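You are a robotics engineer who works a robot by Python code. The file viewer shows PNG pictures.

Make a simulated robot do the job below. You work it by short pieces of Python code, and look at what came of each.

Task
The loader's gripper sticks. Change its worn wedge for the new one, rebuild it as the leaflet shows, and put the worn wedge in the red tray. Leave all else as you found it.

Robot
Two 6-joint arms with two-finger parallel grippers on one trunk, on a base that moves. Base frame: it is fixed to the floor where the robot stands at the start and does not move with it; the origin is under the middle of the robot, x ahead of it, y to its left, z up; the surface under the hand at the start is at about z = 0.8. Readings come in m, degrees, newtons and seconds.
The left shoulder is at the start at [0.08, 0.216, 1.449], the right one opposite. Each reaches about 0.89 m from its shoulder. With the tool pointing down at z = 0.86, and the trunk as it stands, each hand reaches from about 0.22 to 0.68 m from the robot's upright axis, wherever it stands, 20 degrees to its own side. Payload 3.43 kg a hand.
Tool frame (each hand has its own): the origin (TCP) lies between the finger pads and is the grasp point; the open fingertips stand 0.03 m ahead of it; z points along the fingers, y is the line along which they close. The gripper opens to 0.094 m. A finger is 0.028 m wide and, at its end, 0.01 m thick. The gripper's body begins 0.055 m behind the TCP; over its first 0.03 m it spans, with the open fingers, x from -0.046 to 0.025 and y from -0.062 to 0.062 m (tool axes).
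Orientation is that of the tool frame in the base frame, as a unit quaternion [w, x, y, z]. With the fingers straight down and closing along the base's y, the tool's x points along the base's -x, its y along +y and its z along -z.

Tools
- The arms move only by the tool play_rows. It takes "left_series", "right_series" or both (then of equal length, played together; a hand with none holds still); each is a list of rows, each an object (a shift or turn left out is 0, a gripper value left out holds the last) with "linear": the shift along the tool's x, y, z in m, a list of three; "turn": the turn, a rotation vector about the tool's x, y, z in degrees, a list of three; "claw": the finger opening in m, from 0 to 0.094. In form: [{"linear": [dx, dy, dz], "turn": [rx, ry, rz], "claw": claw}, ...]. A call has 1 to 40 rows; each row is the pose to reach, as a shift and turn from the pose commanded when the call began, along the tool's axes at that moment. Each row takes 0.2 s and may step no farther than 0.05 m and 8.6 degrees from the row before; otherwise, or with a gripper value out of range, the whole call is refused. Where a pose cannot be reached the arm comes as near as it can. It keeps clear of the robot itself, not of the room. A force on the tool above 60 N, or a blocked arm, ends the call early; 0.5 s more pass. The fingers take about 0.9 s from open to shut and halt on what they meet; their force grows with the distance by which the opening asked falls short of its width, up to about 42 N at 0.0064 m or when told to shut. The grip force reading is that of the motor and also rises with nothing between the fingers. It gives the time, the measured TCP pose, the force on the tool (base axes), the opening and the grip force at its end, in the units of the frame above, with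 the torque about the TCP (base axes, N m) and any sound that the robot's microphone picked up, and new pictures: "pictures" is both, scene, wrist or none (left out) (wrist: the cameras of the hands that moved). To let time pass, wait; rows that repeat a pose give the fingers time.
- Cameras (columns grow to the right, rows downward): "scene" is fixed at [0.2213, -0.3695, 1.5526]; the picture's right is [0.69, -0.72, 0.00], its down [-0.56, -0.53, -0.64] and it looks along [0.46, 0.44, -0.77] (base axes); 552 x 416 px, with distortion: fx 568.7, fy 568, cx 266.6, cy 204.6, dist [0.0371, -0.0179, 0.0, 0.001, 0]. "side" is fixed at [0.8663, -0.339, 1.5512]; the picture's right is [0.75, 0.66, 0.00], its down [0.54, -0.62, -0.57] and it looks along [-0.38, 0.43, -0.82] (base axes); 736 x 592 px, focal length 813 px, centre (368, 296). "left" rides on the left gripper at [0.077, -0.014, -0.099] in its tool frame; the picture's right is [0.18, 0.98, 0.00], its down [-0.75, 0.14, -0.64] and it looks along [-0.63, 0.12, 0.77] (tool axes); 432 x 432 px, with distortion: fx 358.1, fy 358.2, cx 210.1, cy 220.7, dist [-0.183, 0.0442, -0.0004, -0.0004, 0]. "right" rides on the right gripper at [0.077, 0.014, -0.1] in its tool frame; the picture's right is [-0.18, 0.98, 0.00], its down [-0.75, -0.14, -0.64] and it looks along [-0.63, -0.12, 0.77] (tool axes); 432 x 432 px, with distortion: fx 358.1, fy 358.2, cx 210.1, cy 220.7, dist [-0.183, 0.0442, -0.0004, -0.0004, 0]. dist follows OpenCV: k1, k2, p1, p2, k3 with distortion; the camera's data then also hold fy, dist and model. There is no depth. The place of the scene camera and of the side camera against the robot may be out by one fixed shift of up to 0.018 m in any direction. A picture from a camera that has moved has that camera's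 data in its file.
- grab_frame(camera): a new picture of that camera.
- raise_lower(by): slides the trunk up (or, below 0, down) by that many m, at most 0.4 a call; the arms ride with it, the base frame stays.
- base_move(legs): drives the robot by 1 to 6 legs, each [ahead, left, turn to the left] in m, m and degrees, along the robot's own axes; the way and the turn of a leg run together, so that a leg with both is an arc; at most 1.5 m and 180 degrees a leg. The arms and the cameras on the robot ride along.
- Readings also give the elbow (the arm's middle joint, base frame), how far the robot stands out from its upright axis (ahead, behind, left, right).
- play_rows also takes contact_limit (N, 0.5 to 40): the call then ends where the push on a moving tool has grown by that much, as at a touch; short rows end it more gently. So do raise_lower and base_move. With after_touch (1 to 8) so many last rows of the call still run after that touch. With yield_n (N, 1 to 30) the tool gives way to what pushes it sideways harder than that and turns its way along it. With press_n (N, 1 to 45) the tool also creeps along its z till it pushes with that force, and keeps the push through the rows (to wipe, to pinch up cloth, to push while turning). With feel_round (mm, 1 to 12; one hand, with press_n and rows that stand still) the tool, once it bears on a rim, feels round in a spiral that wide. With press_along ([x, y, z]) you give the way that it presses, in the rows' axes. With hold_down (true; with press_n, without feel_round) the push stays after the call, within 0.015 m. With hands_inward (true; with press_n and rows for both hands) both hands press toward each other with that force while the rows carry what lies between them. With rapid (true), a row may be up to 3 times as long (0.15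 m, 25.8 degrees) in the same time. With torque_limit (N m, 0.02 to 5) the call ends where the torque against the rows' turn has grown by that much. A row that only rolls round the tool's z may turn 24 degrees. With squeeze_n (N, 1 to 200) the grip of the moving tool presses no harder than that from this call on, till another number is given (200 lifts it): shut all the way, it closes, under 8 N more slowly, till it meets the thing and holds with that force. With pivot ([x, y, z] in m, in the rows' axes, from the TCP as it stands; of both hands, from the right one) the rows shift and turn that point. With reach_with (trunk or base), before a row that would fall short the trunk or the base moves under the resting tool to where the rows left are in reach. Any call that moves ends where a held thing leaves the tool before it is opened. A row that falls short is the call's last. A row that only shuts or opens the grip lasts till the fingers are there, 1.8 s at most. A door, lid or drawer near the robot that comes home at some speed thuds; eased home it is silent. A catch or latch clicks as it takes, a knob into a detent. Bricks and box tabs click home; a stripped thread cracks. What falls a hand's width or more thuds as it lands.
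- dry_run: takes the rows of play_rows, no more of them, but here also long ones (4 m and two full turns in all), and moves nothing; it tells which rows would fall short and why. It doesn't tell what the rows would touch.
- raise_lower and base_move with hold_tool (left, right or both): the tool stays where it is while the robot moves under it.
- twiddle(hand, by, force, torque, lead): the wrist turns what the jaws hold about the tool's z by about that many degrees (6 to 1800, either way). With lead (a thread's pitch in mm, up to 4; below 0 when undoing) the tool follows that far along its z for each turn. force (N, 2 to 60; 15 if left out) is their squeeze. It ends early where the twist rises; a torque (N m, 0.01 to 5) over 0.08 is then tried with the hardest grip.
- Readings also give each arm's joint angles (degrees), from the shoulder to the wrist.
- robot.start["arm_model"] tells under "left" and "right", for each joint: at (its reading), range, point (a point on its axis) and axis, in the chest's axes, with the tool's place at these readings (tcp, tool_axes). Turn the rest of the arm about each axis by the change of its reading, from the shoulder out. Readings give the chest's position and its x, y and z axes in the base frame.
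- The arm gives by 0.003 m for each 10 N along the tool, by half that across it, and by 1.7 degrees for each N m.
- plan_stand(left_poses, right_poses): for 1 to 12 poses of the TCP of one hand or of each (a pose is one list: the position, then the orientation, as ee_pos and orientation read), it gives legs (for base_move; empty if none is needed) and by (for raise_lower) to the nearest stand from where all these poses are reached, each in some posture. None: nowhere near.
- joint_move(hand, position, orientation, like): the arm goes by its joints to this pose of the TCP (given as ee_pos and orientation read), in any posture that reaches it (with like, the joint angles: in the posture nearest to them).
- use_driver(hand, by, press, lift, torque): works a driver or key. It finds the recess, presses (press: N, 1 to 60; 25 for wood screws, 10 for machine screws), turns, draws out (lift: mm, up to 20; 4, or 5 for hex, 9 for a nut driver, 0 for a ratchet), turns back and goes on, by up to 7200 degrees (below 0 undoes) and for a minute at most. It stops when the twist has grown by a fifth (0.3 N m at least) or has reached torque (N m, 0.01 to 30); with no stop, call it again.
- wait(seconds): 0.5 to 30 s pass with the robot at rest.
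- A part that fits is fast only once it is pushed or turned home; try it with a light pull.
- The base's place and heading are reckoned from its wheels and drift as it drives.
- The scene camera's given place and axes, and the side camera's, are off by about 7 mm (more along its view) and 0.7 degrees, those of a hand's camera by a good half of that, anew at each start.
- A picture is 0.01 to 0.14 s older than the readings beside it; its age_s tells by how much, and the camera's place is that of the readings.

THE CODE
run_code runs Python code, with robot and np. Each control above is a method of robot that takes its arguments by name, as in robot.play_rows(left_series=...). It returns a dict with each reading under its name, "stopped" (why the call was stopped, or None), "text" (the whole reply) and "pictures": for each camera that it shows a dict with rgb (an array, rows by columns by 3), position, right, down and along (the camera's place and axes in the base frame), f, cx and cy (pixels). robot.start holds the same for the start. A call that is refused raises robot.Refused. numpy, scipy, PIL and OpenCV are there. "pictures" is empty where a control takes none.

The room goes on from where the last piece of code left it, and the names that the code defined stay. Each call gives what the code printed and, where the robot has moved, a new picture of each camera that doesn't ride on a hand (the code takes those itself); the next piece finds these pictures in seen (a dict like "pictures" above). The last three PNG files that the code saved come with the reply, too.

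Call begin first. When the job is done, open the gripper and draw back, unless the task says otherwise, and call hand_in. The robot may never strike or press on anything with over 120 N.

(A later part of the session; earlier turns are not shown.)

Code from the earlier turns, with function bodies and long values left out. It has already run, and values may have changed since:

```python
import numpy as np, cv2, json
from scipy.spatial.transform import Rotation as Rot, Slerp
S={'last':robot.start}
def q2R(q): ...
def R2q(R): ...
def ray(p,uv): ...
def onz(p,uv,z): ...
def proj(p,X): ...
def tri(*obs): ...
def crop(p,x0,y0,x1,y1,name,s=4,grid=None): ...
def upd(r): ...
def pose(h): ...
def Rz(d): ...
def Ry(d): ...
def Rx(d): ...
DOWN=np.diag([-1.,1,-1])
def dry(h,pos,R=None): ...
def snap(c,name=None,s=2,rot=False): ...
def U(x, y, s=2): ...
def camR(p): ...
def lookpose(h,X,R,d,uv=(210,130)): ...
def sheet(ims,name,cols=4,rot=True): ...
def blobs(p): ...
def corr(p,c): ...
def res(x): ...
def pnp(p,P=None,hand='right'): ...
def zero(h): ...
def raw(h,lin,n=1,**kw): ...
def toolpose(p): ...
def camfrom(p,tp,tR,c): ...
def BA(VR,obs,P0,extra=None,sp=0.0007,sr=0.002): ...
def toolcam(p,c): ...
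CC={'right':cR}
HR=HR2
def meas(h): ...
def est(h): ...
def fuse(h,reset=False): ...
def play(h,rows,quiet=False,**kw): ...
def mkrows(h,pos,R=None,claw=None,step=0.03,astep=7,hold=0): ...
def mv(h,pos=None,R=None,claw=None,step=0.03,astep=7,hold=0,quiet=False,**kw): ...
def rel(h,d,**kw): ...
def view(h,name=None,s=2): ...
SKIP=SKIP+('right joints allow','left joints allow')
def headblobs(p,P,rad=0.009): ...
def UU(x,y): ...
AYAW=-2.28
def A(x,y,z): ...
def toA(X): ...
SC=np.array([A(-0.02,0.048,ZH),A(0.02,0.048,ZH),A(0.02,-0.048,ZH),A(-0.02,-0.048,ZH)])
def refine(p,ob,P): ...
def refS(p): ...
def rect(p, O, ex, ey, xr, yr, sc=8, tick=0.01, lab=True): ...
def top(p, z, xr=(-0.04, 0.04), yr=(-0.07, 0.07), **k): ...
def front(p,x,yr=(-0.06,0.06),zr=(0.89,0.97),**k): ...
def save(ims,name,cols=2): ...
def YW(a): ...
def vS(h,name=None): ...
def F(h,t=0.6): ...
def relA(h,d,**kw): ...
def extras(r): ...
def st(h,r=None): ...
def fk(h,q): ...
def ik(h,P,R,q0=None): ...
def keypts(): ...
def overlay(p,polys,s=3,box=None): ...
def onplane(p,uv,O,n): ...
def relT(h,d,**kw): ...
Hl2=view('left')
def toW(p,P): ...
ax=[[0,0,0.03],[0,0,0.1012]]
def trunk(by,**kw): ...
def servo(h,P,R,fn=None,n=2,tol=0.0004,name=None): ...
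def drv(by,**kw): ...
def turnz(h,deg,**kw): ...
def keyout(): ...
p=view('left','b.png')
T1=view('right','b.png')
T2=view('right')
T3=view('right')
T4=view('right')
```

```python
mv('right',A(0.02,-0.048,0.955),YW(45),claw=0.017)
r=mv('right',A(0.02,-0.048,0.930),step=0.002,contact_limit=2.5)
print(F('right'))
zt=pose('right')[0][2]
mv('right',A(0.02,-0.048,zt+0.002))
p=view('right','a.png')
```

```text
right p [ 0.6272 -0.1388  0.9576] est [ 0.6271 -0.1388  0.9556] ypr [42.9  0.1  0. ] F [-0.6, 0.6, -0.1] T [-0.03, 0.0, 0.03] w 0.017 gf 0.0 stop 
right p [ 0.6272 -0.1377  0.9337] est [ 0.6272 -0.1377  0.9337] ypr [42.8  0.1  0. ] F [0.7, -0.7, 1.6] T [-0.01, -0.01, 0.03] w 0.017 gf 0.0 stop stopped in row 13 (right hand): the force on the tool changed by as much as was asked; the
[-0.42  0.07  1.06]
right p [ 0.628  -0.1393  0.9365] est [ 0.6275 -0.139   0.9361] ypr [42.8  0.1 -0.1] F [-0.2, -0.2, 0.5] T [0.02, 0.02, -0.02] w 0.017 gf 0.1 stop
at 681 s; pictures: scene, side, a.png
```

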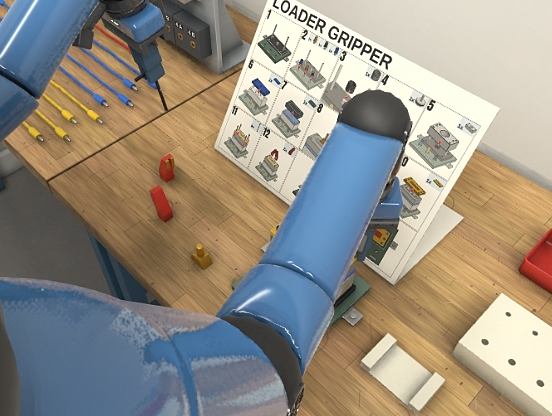

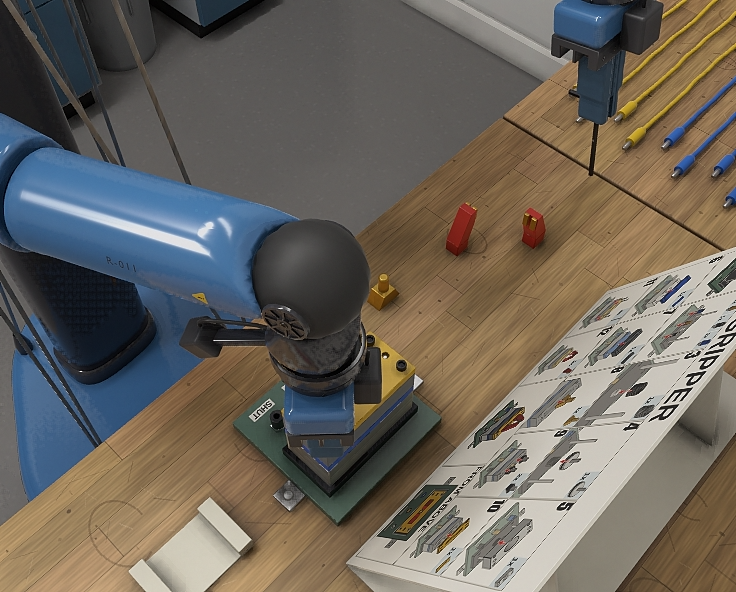

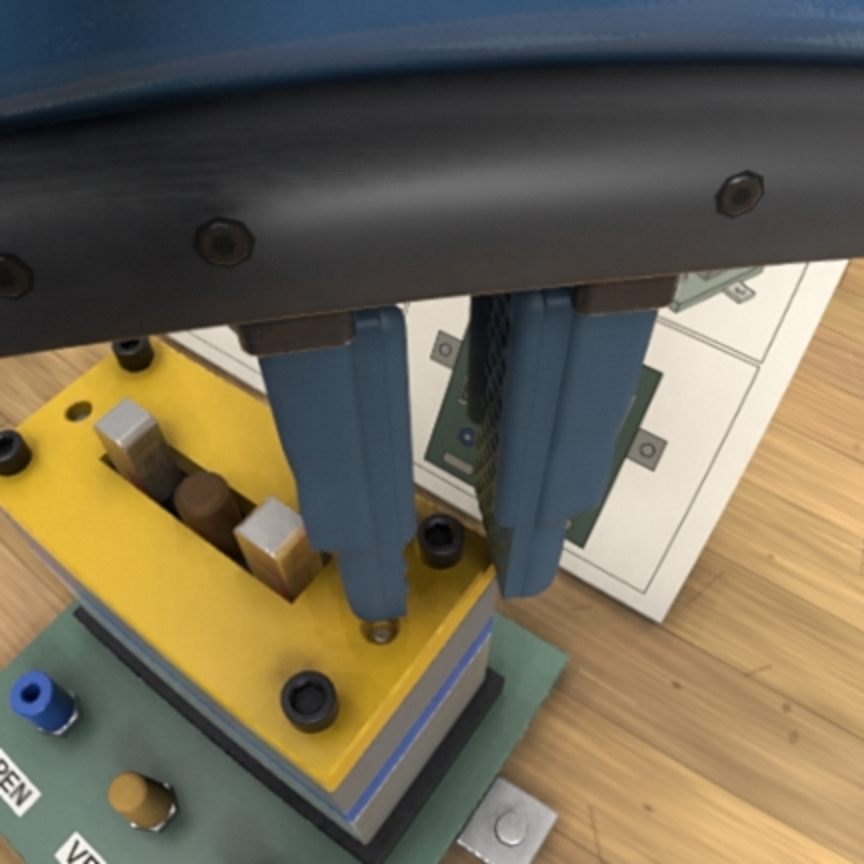

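```python
def intool(p,X): return (np.array(X)-p['tp'])@p['tR']
print(intool(p,onz(p,U(441,539),0.9085)))
def twid(h,by,**kw):
    r=upd(robot.twiddle(hand=h,by=by,**kw)); fuse(h,True); st(h); print(r['stopped'],[l for l in r['text'].split('\n') if not l.startswith(SKIP)]); return r
r=twid('right',-1800,force=12,lead=-1.0)
p=view('right','a.png')
```

```text
[-0.0004  0.0003  0.0278]
right p [ 0.6274 -0.1381  0.9429] est [ 0.6274 -0.1381  0.9429] ypr [163.3  -1.1   0.5] F [-0.6, -0.8, 0.0] T [-0.04, 0.0, 0.0] w 0.0086 gf 20.5 stop it has come off its thread and is still held
it has come off its thread and is still held ['fingers rolled: -840.0', 'strokes: 6', 'stopped: it has come off its thread and is still held']
at 737 s; pictures: scene, side, a.png
```

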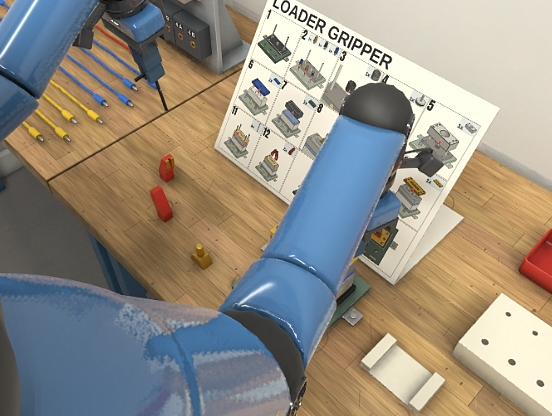

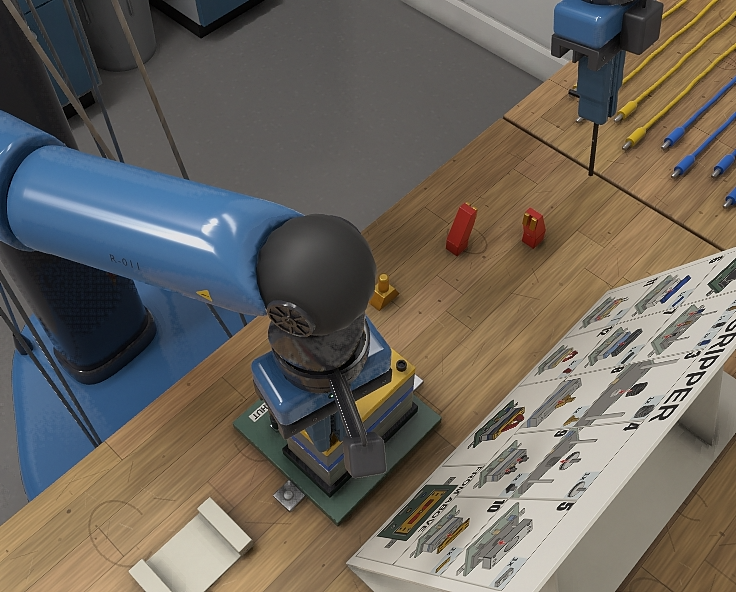

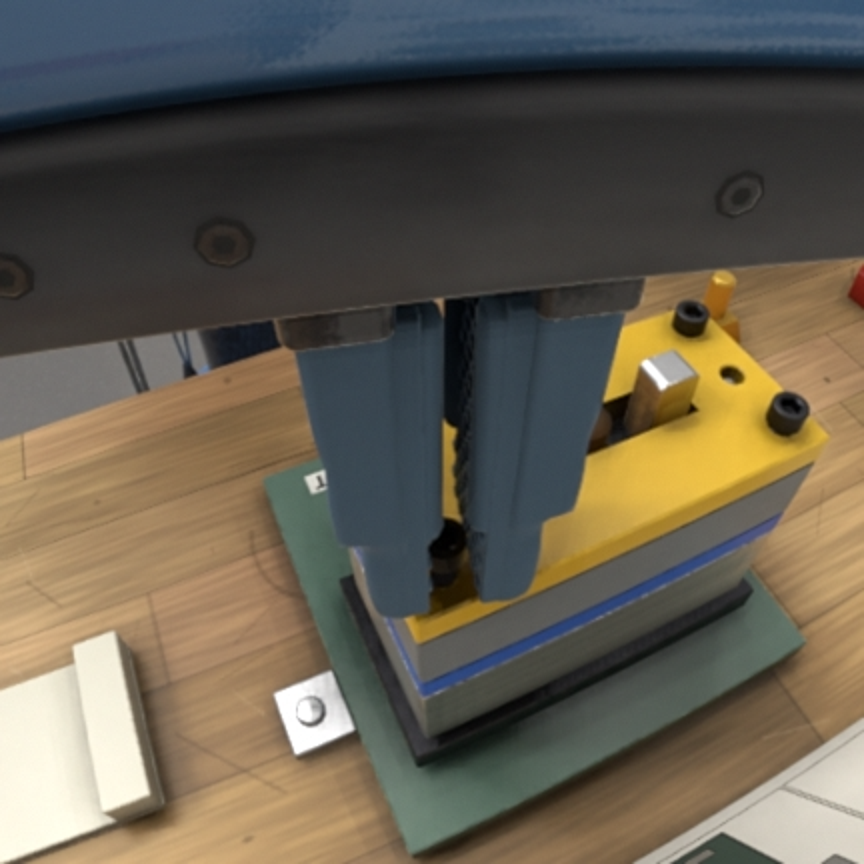

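```python
r=mv('right',A(0.02,-0.048,0.96),YW(165),step=0.003,contact_limit=5)
r=mv('right',A(0.02,-0.048,0.97),YW(90),contact_limit=5)
r=mv('right',A(0.02,-0.048,0.98),YW(0),contact_limit=5)
p=view('right')
r=mv('right',A(0.02,-0.048,1.04),step=0.005,contact_limit=5)
p=view('right','a.png')
```

```text
right p [ 0.6277 -0.1396  0.961 ] est [ 0.6274 -0.1392  0.9605] ypr [162.8  -0.2  -0.1] F [0.7, 0.2, -1.0] T [-0.03, 0.0, -0.02] w 0.0084 gf 30.1 stop 
right p [ 0.6275 -0.1387  0.9695] est [ 0.6272 -0.1387  0.9698] ypr [87.6  0.1  0.1] F [0.2, 0.5, -0.7] T [0.0, 0.01, 0.0] w 0.0084 gf 30.2 stop 
right p [ 0.6271 -0.1384  0.9811] est [ 0.6271 -0.1387  0.9803] ypr [-2.3  0.1 -0.1] F [-0.8, -0.5, 0.7] T [0.0, 0.01, 0.01] w 0.0084 gf 30.6 stop 
right p [ 0.6256 -0.1384  1.041 ] est [ 0.6268 -0.1387  1.0402] ypr [-2.2  0.1 -0. ] F [-0.3, -0.5, -1.2] T [0.01, -0.02, 0.0] w 0.0084 gf 31.3 stop
at 748 s; pictures: scene, side, a.png
```

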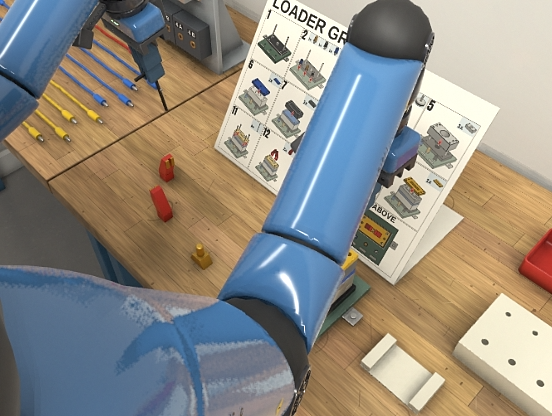

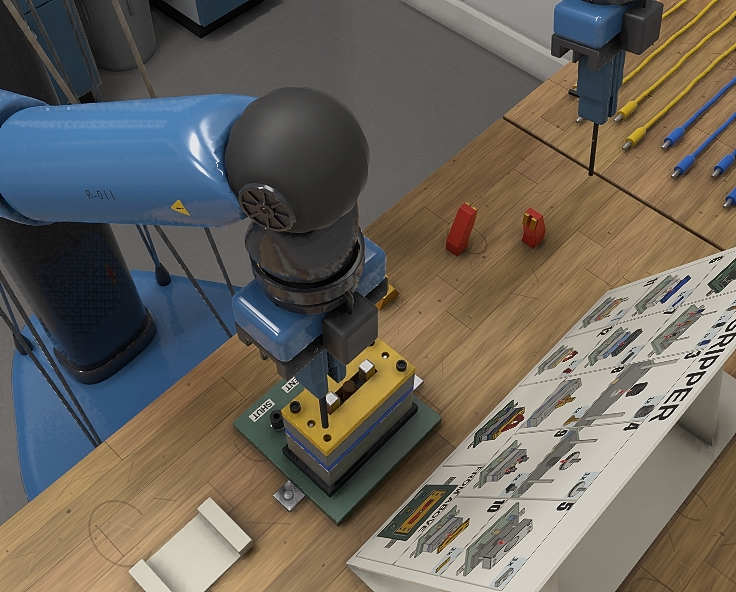

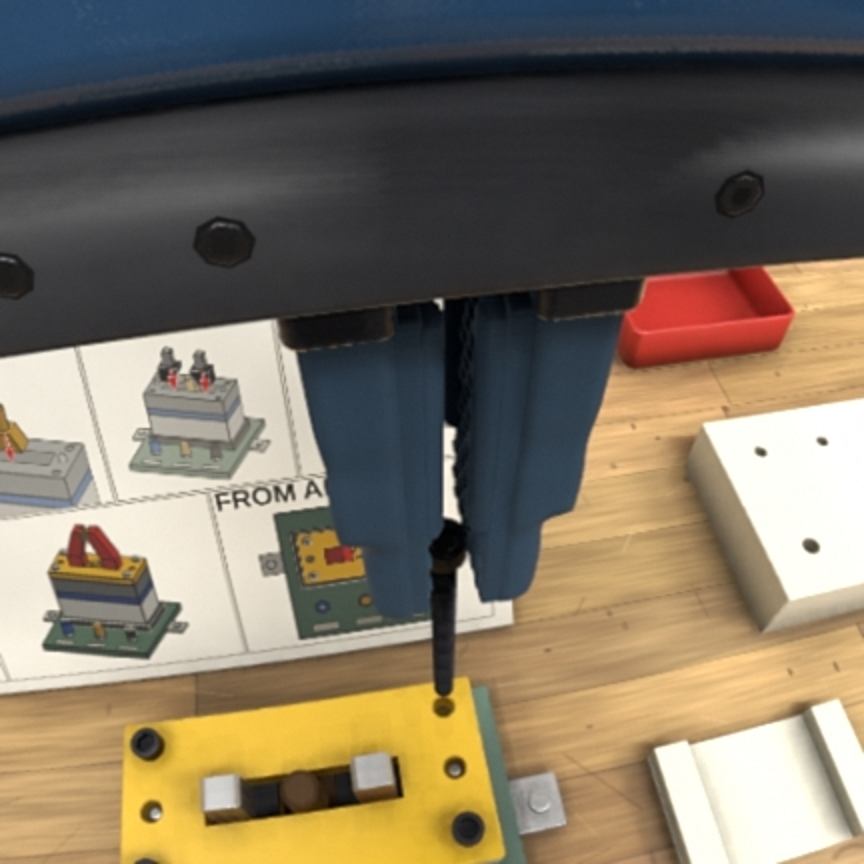

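```python
S2held=p
def rotzoom(p,box,s=6,polys=()): return overlay(p,list(polys),s,box)
qr=toolcam(p,CC['right'])
print(onplane(qr,U(443,688),[0,0,0],np.array([1.,0,0])),onplane(qr,U(447,540),[0,0,0],np.array([1.,0,0])))
def circ(c,r,n=24,R=np.eye(3)): 
    a=np.linspace(0,2*np.pi,n); return np.array(c)+np.c_[r*np.cos(a),r*np.sin(a),0*a]@R.T
save([rotzoom(p,(170,240,280,380),7,[toW(p,circ([0,0,0.112],0.003)),toW(p,circ([0,0,0.0245],0.005)),circ(A(0.02,-0.048,0.9037),0.0035)])],'a.png',1)
def refR(p):
    ob=[]
    for cx,cy,a in blobs(p):
        X=onz(p,(cx,cy),0.84); d=np.linalg.norm(HR-X,axis=1); j=d.argmin()
        if d[j]<0.004: ob.append((j,cx,cy))
    p['nob']=len(ob)
    return refine(p,ob,HR) if ob else p
mv('right',[0.66,-0.28,1.03])
mv('right',HR[0]+[0,0,0.14])
trunk(-0.02)
p=servo('right',HR[0]+[0,0,0.12],YW(0),fn=refR,n=1,name='b.png'); print(p['nob'])
```

```text
[ 0.     -0.0002  0.1164] [ 0.     -0.0008  0.0278]
right p [ 0.6587 -0.2793  1.0315] est [ 0.6598 -0.2799  1.0303] ypr [-2.2  0.1  0.1] F [0.3, -0.1, 0.1] T [-0.02, 0.03, 0.02] w 0.0084 gf 30.4 stop 
right p [ 0.7394 -0.3435  0.9815] est [ 0.7401 -0.3406  0.9802] ypr [-2.2 -0.3  0.1] F [-0.1, 0.5, -0.3] T [0.0, -0.01, 0.0] w 0.0084 gf 30.5 stop 
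[] [-0.788, 0.052] [0.0907, -0.0734, 1.4571]
servo err [-0.2796  0.7482  0.6327] iters 1
4
at 754 s; pictures: scene, side, a.png, b.png
```

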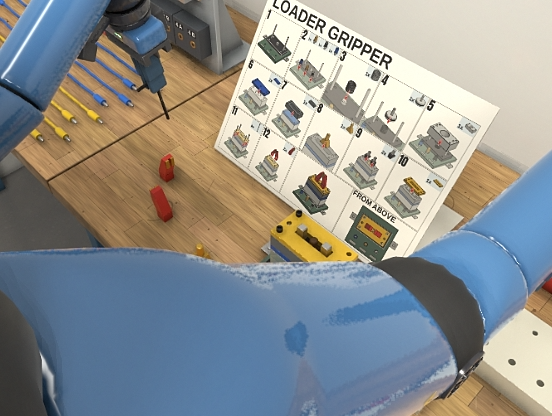

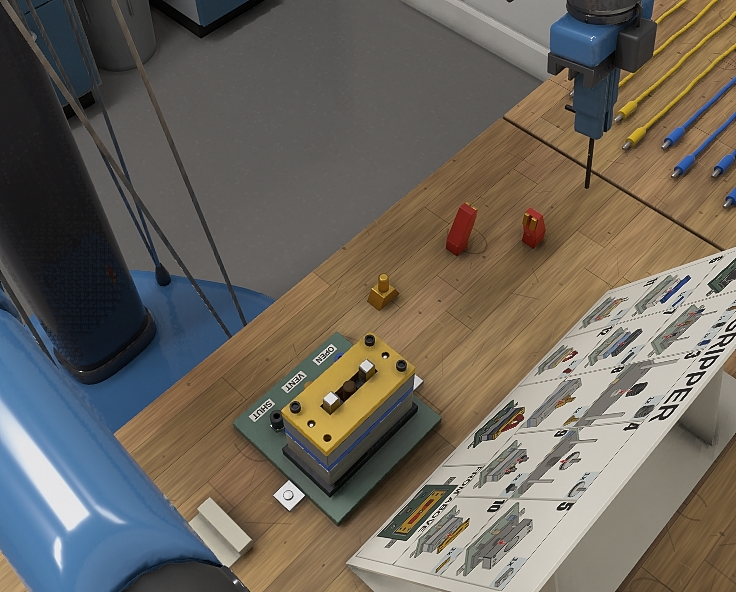

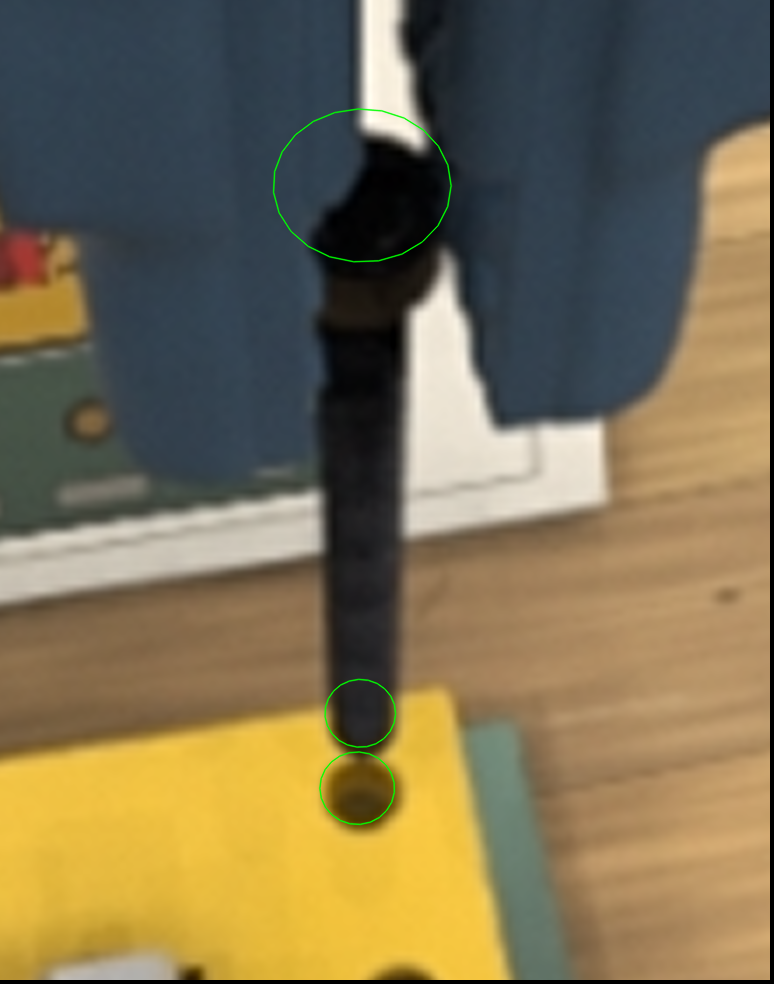

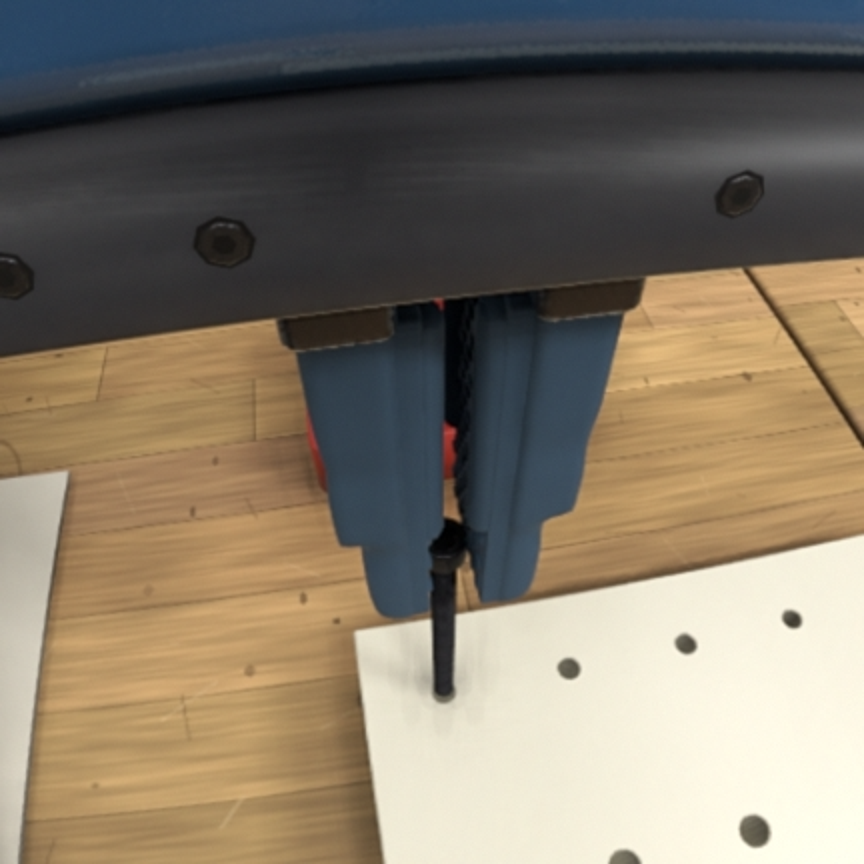

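```python
relA('right',(0,-0.0004,0),quiet=True)
r=rel('right',(0,0,-0.05),step=0.002,contact_limit=2)
print(F('right'))
p=refR(view('right','a.png')); print(p['tp']-HR[0])
```

```text
right p [ 0.7397 -0.3394  0.9202] est [ 0.7397 -0.3394  0.9202] ypr [-2.2 -0.  -0.2] F [0.3, 0.9, 0.8] T [0.01, -0.01, 0.0] w 0.0084 gf 31.1 stop stopped in row 24 (right hand): the force on the tool changed by as much as was asked; the
[-0.18  0.06  0.88]
[0.0002 0.0007 0.0801]
at 761 s; pictures: scene, side, a.png
```

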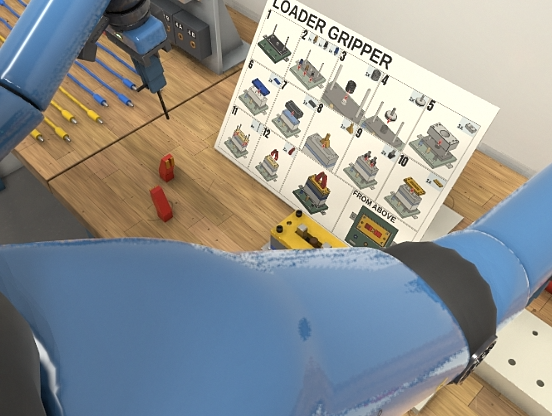

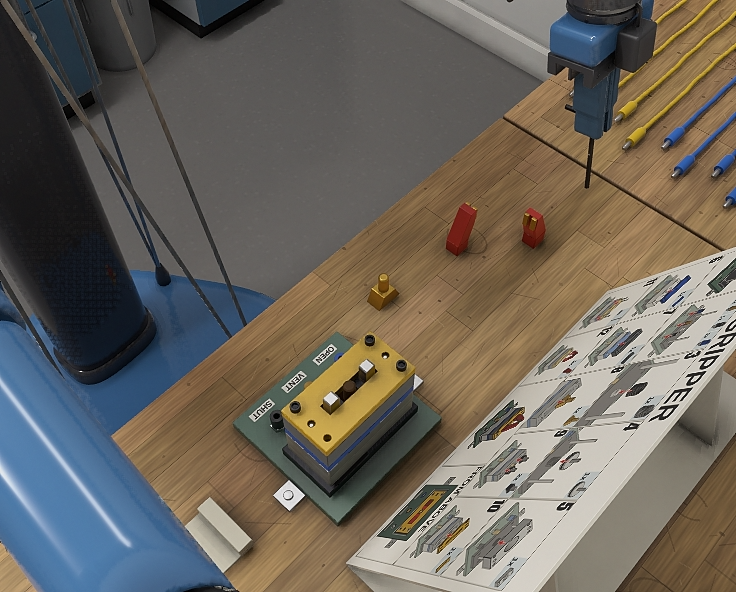

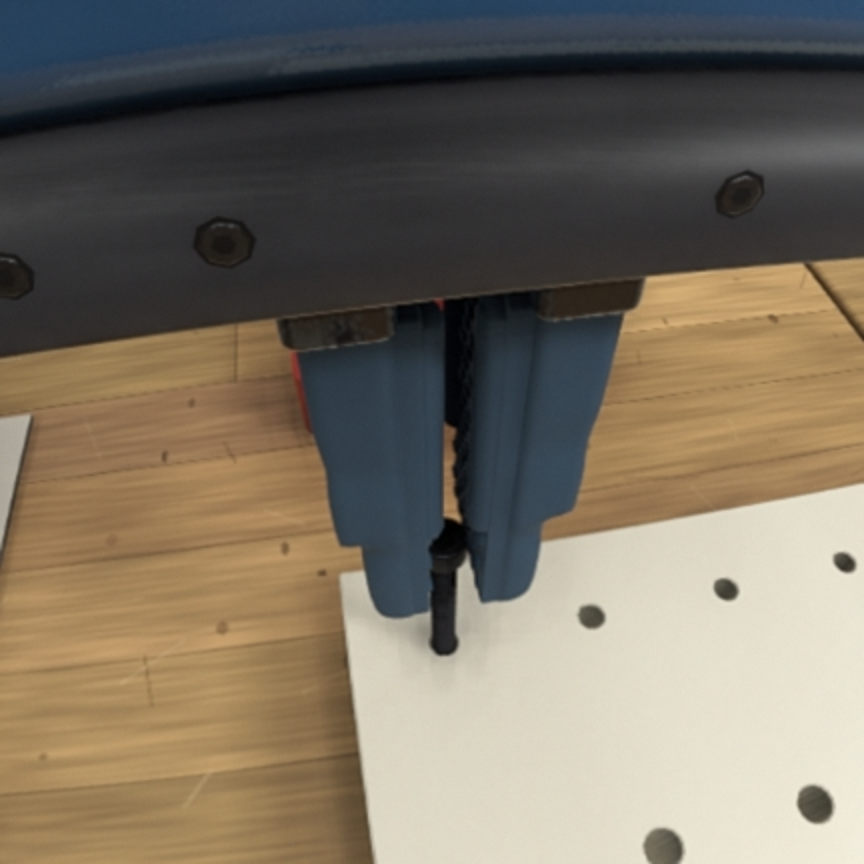

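```python
def chest_to(z):
    d=z-S['last']['chest position'][2]
    if abs(d)>0.004: trunk(float(round(d,3)))
def release_rack():
    mv('right',claw=0.022,hold=1,quiet=True)
    rel('right',(0,0,0.06),step=0.015,quiet=True)
def unscrew(j):
    c=toA(SC[j])[:2]
    mv('right',[0.65,-0.28,1.0],YW(0),quiet=True)
    chest_to(1.48)
    mv('right',A(*c,0.98),YW(45),claw=0.017,quiet=True)
    mv('right',A(*c,0.955),quiet=True)
    r=mv('right',A(*c,0.9355),step=0.002,contact_limit=2.5); assert not r['stopped']
    p=view('right','a.png')
    r=twid('right',-1800,force=12,lead=-1.0)
    return r
def pullout(j):
    c=toA(SC[j])[:2]
    p,R=est('right'); yaw=Rot.from_matrix(R@DOWN.T).as_euler('ZYX',degrees=True)[0]-AYAW
    if yaw<-140: yaw+=360
    r=mv('right',A(*c,0.96),YW(yaw),step=0.003,contact_limit=5,quiet=True); assert not r['stopped']
    r=mv('right',A(*c,0.97),YW(yaw/2),contact_limit=5,quiet=True); assert not r['stopped']
    r=mv('right',A(*c,0.98),YW(0),contact_limit=5,quiet=True); assert not r['stopped']
    r=mv('right',A(*c,1.04),step=0.005,contact_limit=5); assert not r['stopped']
    p=view('right')
    save([rotzoom(q,(170,240,280,380),6,[toW(q,circ([0,0,0.114],0.003))]) for q in (S2held,p)],'b.png',2)
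    return p
release_rack()
view('right','c.png')
r=unscrew(3)
if 'come off' in (r['stopped'] or ''): p=pullout(3)
```

```text
[] [-0.811, 0.029] [0.0899, -0.0725, 1.478]
right p [ 0.5889 -0.1352  0.9352] est [ 0.5874 -0.1368  0.9355] ypr [42.3  0.   0. ] F [0.1, 0.1, -1.1] T [-0.01, 0.0, 0.0] w 0.0175 gf 0.1 stop 
right p [ 0.5866 -0.1372  0.9432] est [ 0.5866 -0.1372  0.9432] ypr [172.3  -0.4  -0.5] F [0.3, 0.2, -0.7] T [0.02, -0.01, 0.01] w 0.0086 gf 13.7 stop it has come off its thread and is still held
it has come off its thread and is still held ['fingers rolled: -850.0', 'strokes: 6', 'stopped: it has come off its thread and is still held']
right p [ 0.5888 -0.1378  1.0392] est [ 0.5874 -0.1373  1.0398] ypr [-2.2 -0.  -0.2] F [-0.4, 1.1, 0.1] T [-0.02, -0.01, 0.01] w 0.0086 gf 28.7 stop
at 839 s; pictures: scene, side, c.png, a.png, b.png
```

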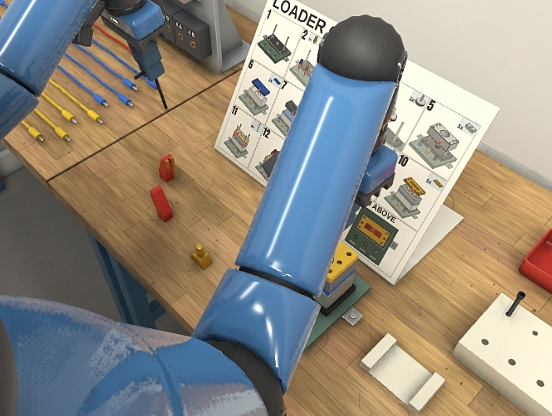

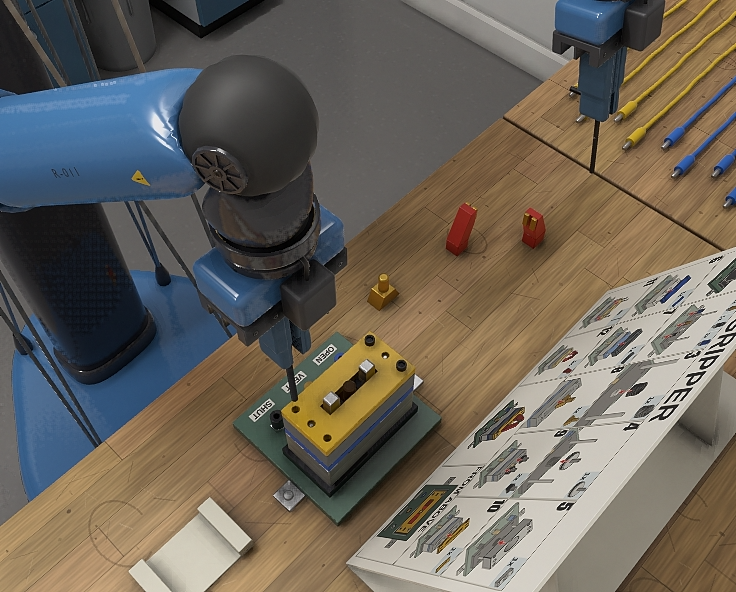

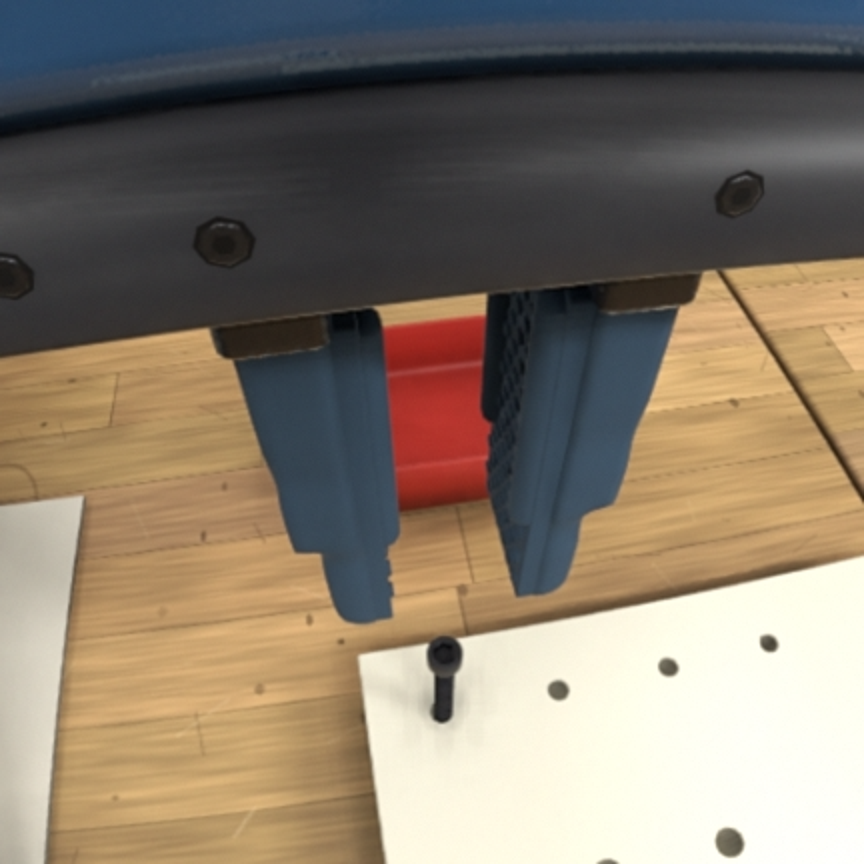

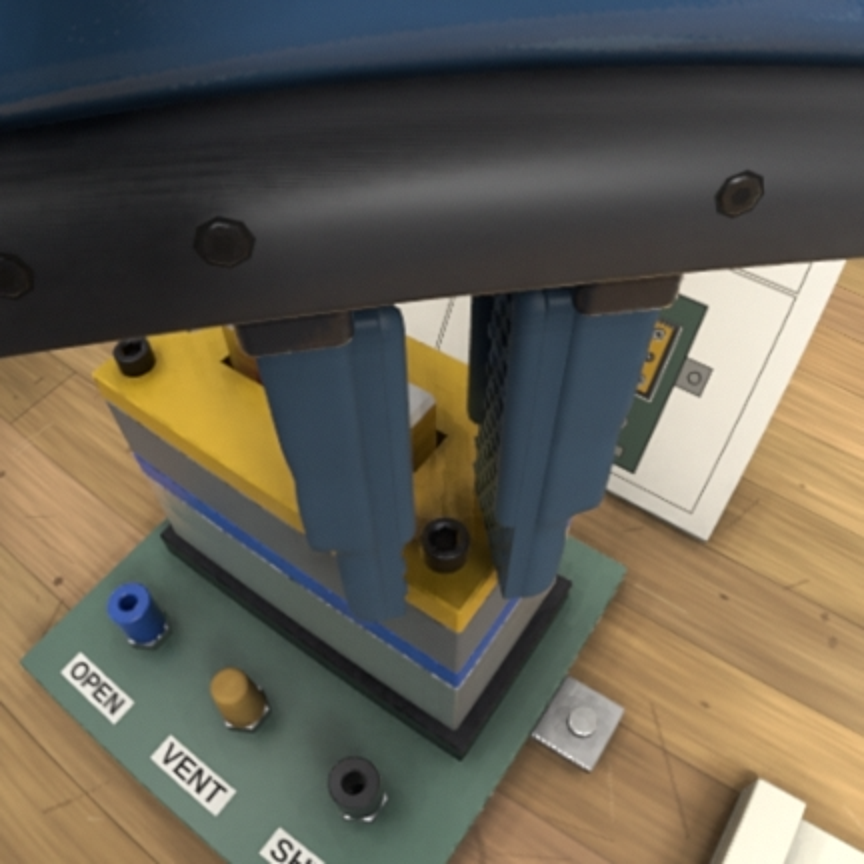

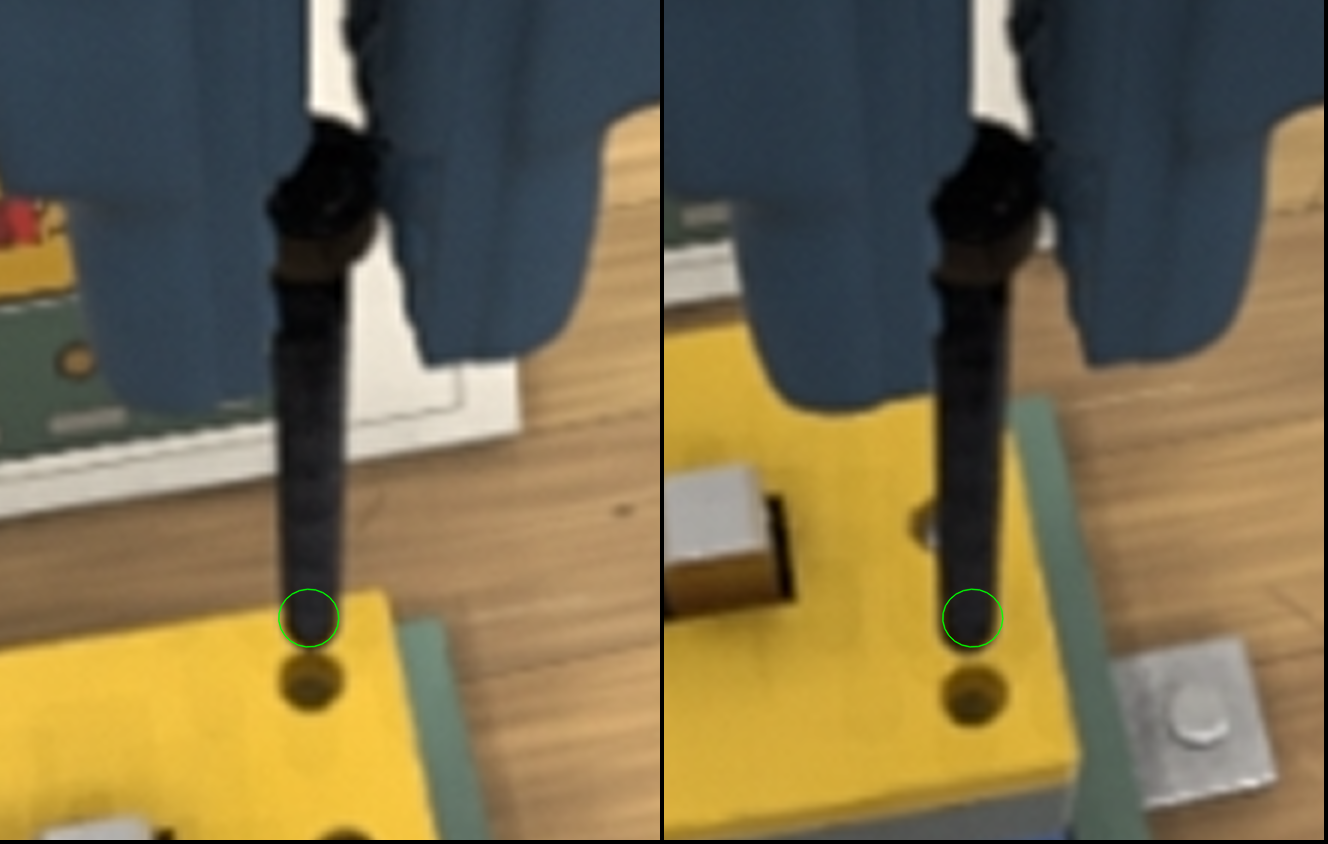

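```python
RACK={2:0}
def torack(k):
    mv('right',[0.66,-0.26,1.04],quiet=True)
    mv('right',[0.68,HR[k][1],1.02],quiet=True)
    chest_to(1.44)
    mv('right',HR[k]+[0,0,0.135],quiet=True)
    p=servo('right',HR[k]+[0,0,0.121],YW(0),fn=refR,n=2,name='c.png'); print(p['nob'])
    r=rel('right',(0,0,-0.046),step=0.002,contact_limit=2)
    p=refR(view('right','c.png')); d=p['tp']-HR[k]; print(d)
    return d[2]<0.085
ok=torack(1)
assert ok
RACK[3]=1
release_rack()
r=unscrew(1)
if 'come off' in (r['stopped'] or ''): p=pullout(1)
```

```text
[] [-0.771, 0.069] [0.0893, -0.0721, 1.4408]
servo err [-0.2841 -0.2784  0.6907] iters 2
3
right p [ 0.7373 -0.3801  0.9202] est [ 0.7373 -0.3801  0.9202] ypr [-2.2 -0.  -0.2] F [0.2, -0.2, 1.0] T [0.04, -0.01, 0.04] w 0.0086 gf 29.0 stop stopped in row 23 (right hand): the force on the tool changed by as much as was asked; the
[-0.0004 -0.0001  0.0806]
[] [-0.812, 0.028] [0.0913, -0.0725, 1.4804]
right p [ 0.6329 -0.0422  0.937 ] est [ 0.6312 -0.0427  0.9357] ypr [42.2 -0.   0.1] F [-0.2, 1.0, 0.1] T [0.02, -0.01, 0.01] w 0.0173 gf 0.1 stop 
right p [ 0.6305 -0.0427  0.9429] est [ 0.6305 -0.0427  0.9429] ypr [172.9  -0.7   0.3] F [-0.4, -1.0, -0.5] T [0.0, 0.01, -0.02] w 0.0087 gf 9.1 stop it has come off its thread and is still held
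it has come off its thread and is still held ['fingers rolled: -850.0', 'strokes: 6', 'stopped: it has come off its thread and is still held']
right p [ 0.6311 -0.0432  1.0397] est [ 0.6309 -0.0429  1.0399] ypr [-2.2 -0.1  0.1] F [0.2, 1.2, -0.5] T [0.01, 0.0, -0.01] w 0.0083 gf 23.7 stop
at 932 s; pictures: scene, side, c.png, a.png, b.png
```

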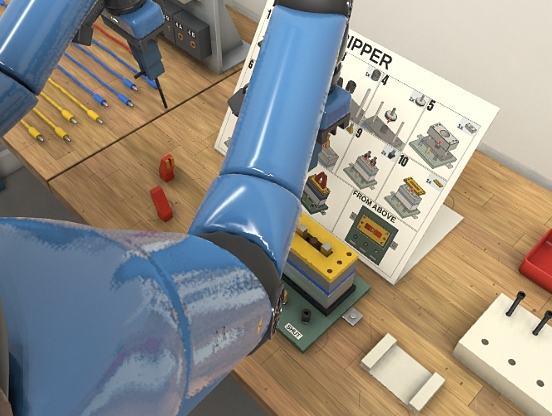

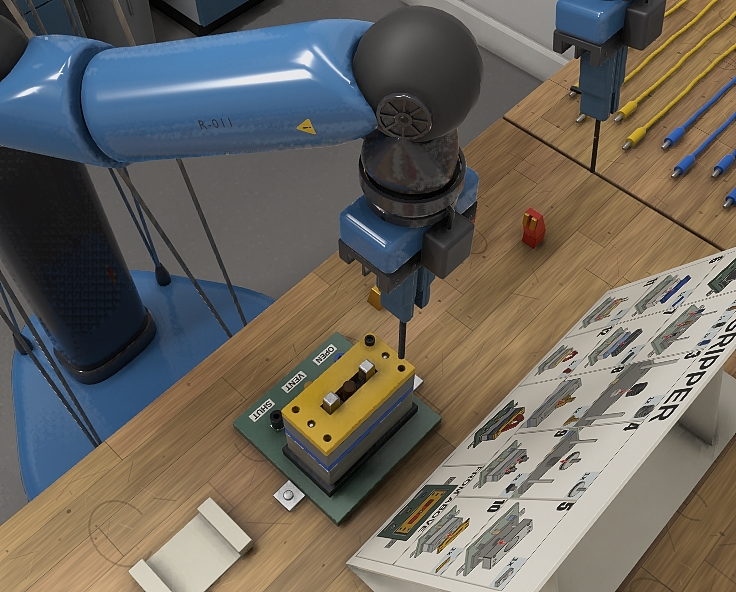

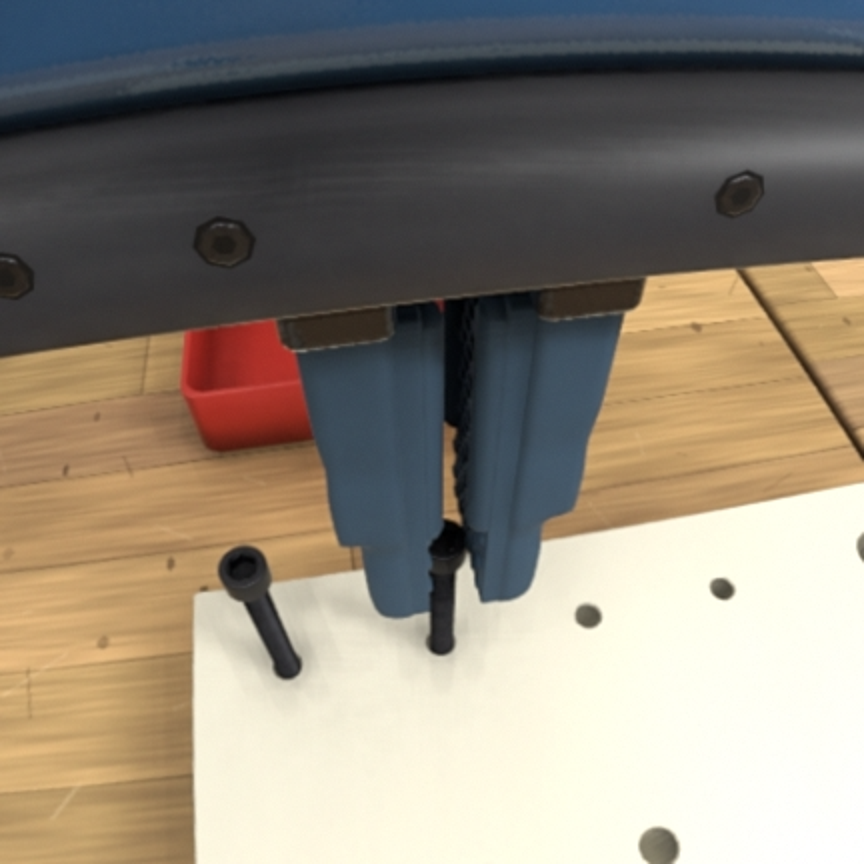

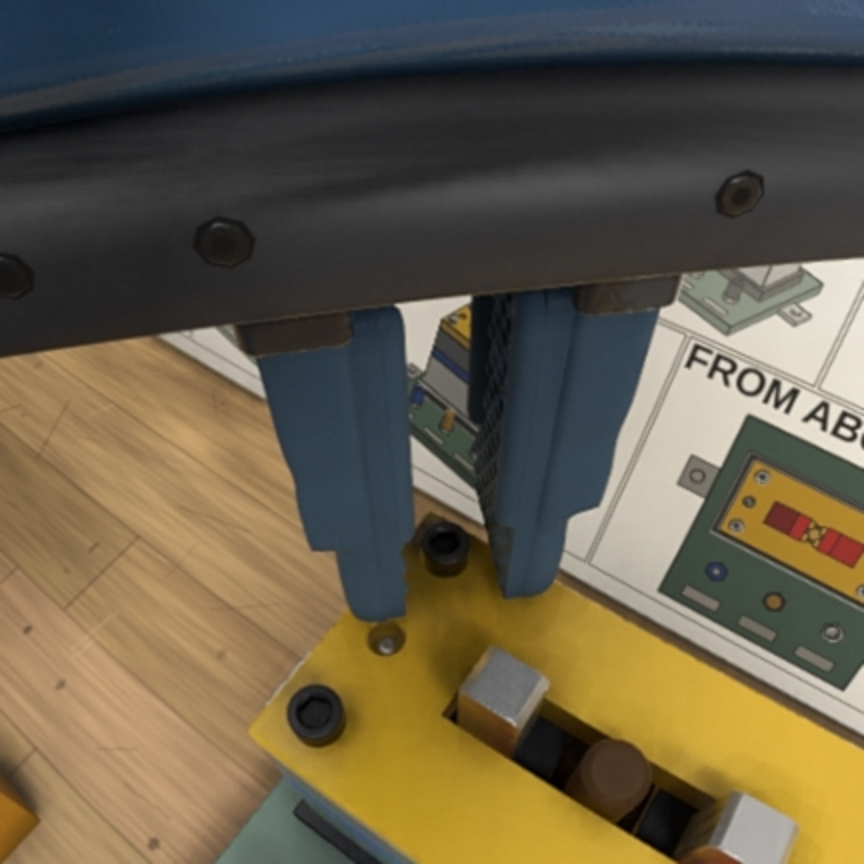

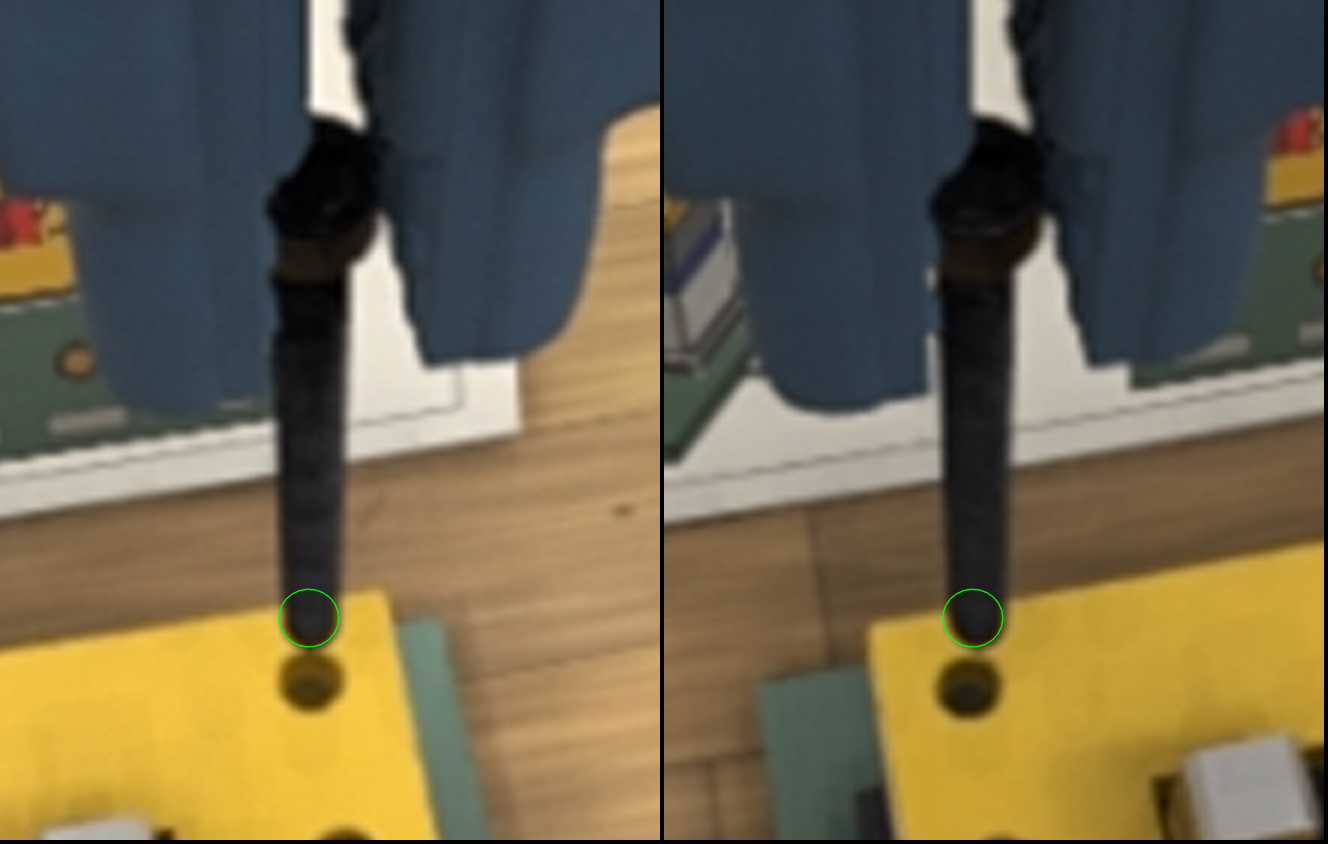

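```python
def torack(k,off=(0,0,0)):
    mv('right',[0.66,-0.26,1.04],quiet=True)
    mv('right',[0.68,HR[k][1],1.02],quiet=True)
    chest_to(1.44)
    mv('right',HR[k]+[0,0,0.135],quiet=True)
    p=servo('right',HR[k]+[0,0,0.121]+np.array(off),YW(0),fn=refR,n=2,name='c.png'); print(p['nob'])
    r=rel('right',(0,0,-0.046),step=0.002,contact_limit=2)
    p=refR(view('right','c.png')); d=p['tp']-HR[k]; print(d)
    return d[2]<0.085
ok=torack(2,(0,0.0005,0))
assert ok
RACK[1]=2
release_rack()
r=unscrew(0)
if 'come off' in (r['stopped'] or ''): p=pullout(0)
```

```text
[] [-0.772, 0.068] [0.0894, -0.0716, 1.4415]
servo err [-0.1285  0.2195 -0.7354] iters 0
2
right p [ 0.7372 -0.4192  0.92  ] est [ 0.7372 -0.4192  0.92  ] ypr [-2.2 -0.1  0.2] F [0.2, 0.3, -0.2] T [0.0, -0.03, -0.04] w 0.0083 gf 23.5 stop stopped in row 24 (right hand): the force on the tool changed by as much as was asked; the
[0.0004 0.0005 0.0801]
[] [-0.811, 0.029] [0.0912, -0.072, 1.4784]
right p [ 0.5905 -0.0404  0.9355] est [ 0.5909 -0.0411  0.9355] ypr [42.6  0.3 -0.4] F [-0.4, 0.0, 0.1] T [0.03, 0.02, -0.01] w 0.0173 gf 0.1 stop 
right p [ 0.5901 -0.0416  0.9397] est [ 0.5901 -0.0416  0.9397] ypr [-176.7    0.1    0.1] F [-0.04, 0.17, -0.26] T [-0.02, -0.02, 0.02] w 0.0169 gf 0.0 stop 
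None ['fingers rolled: -1040.0', 'strokes: 7']
at 1028 s; pictures: scene, side, c.png, a.png
```

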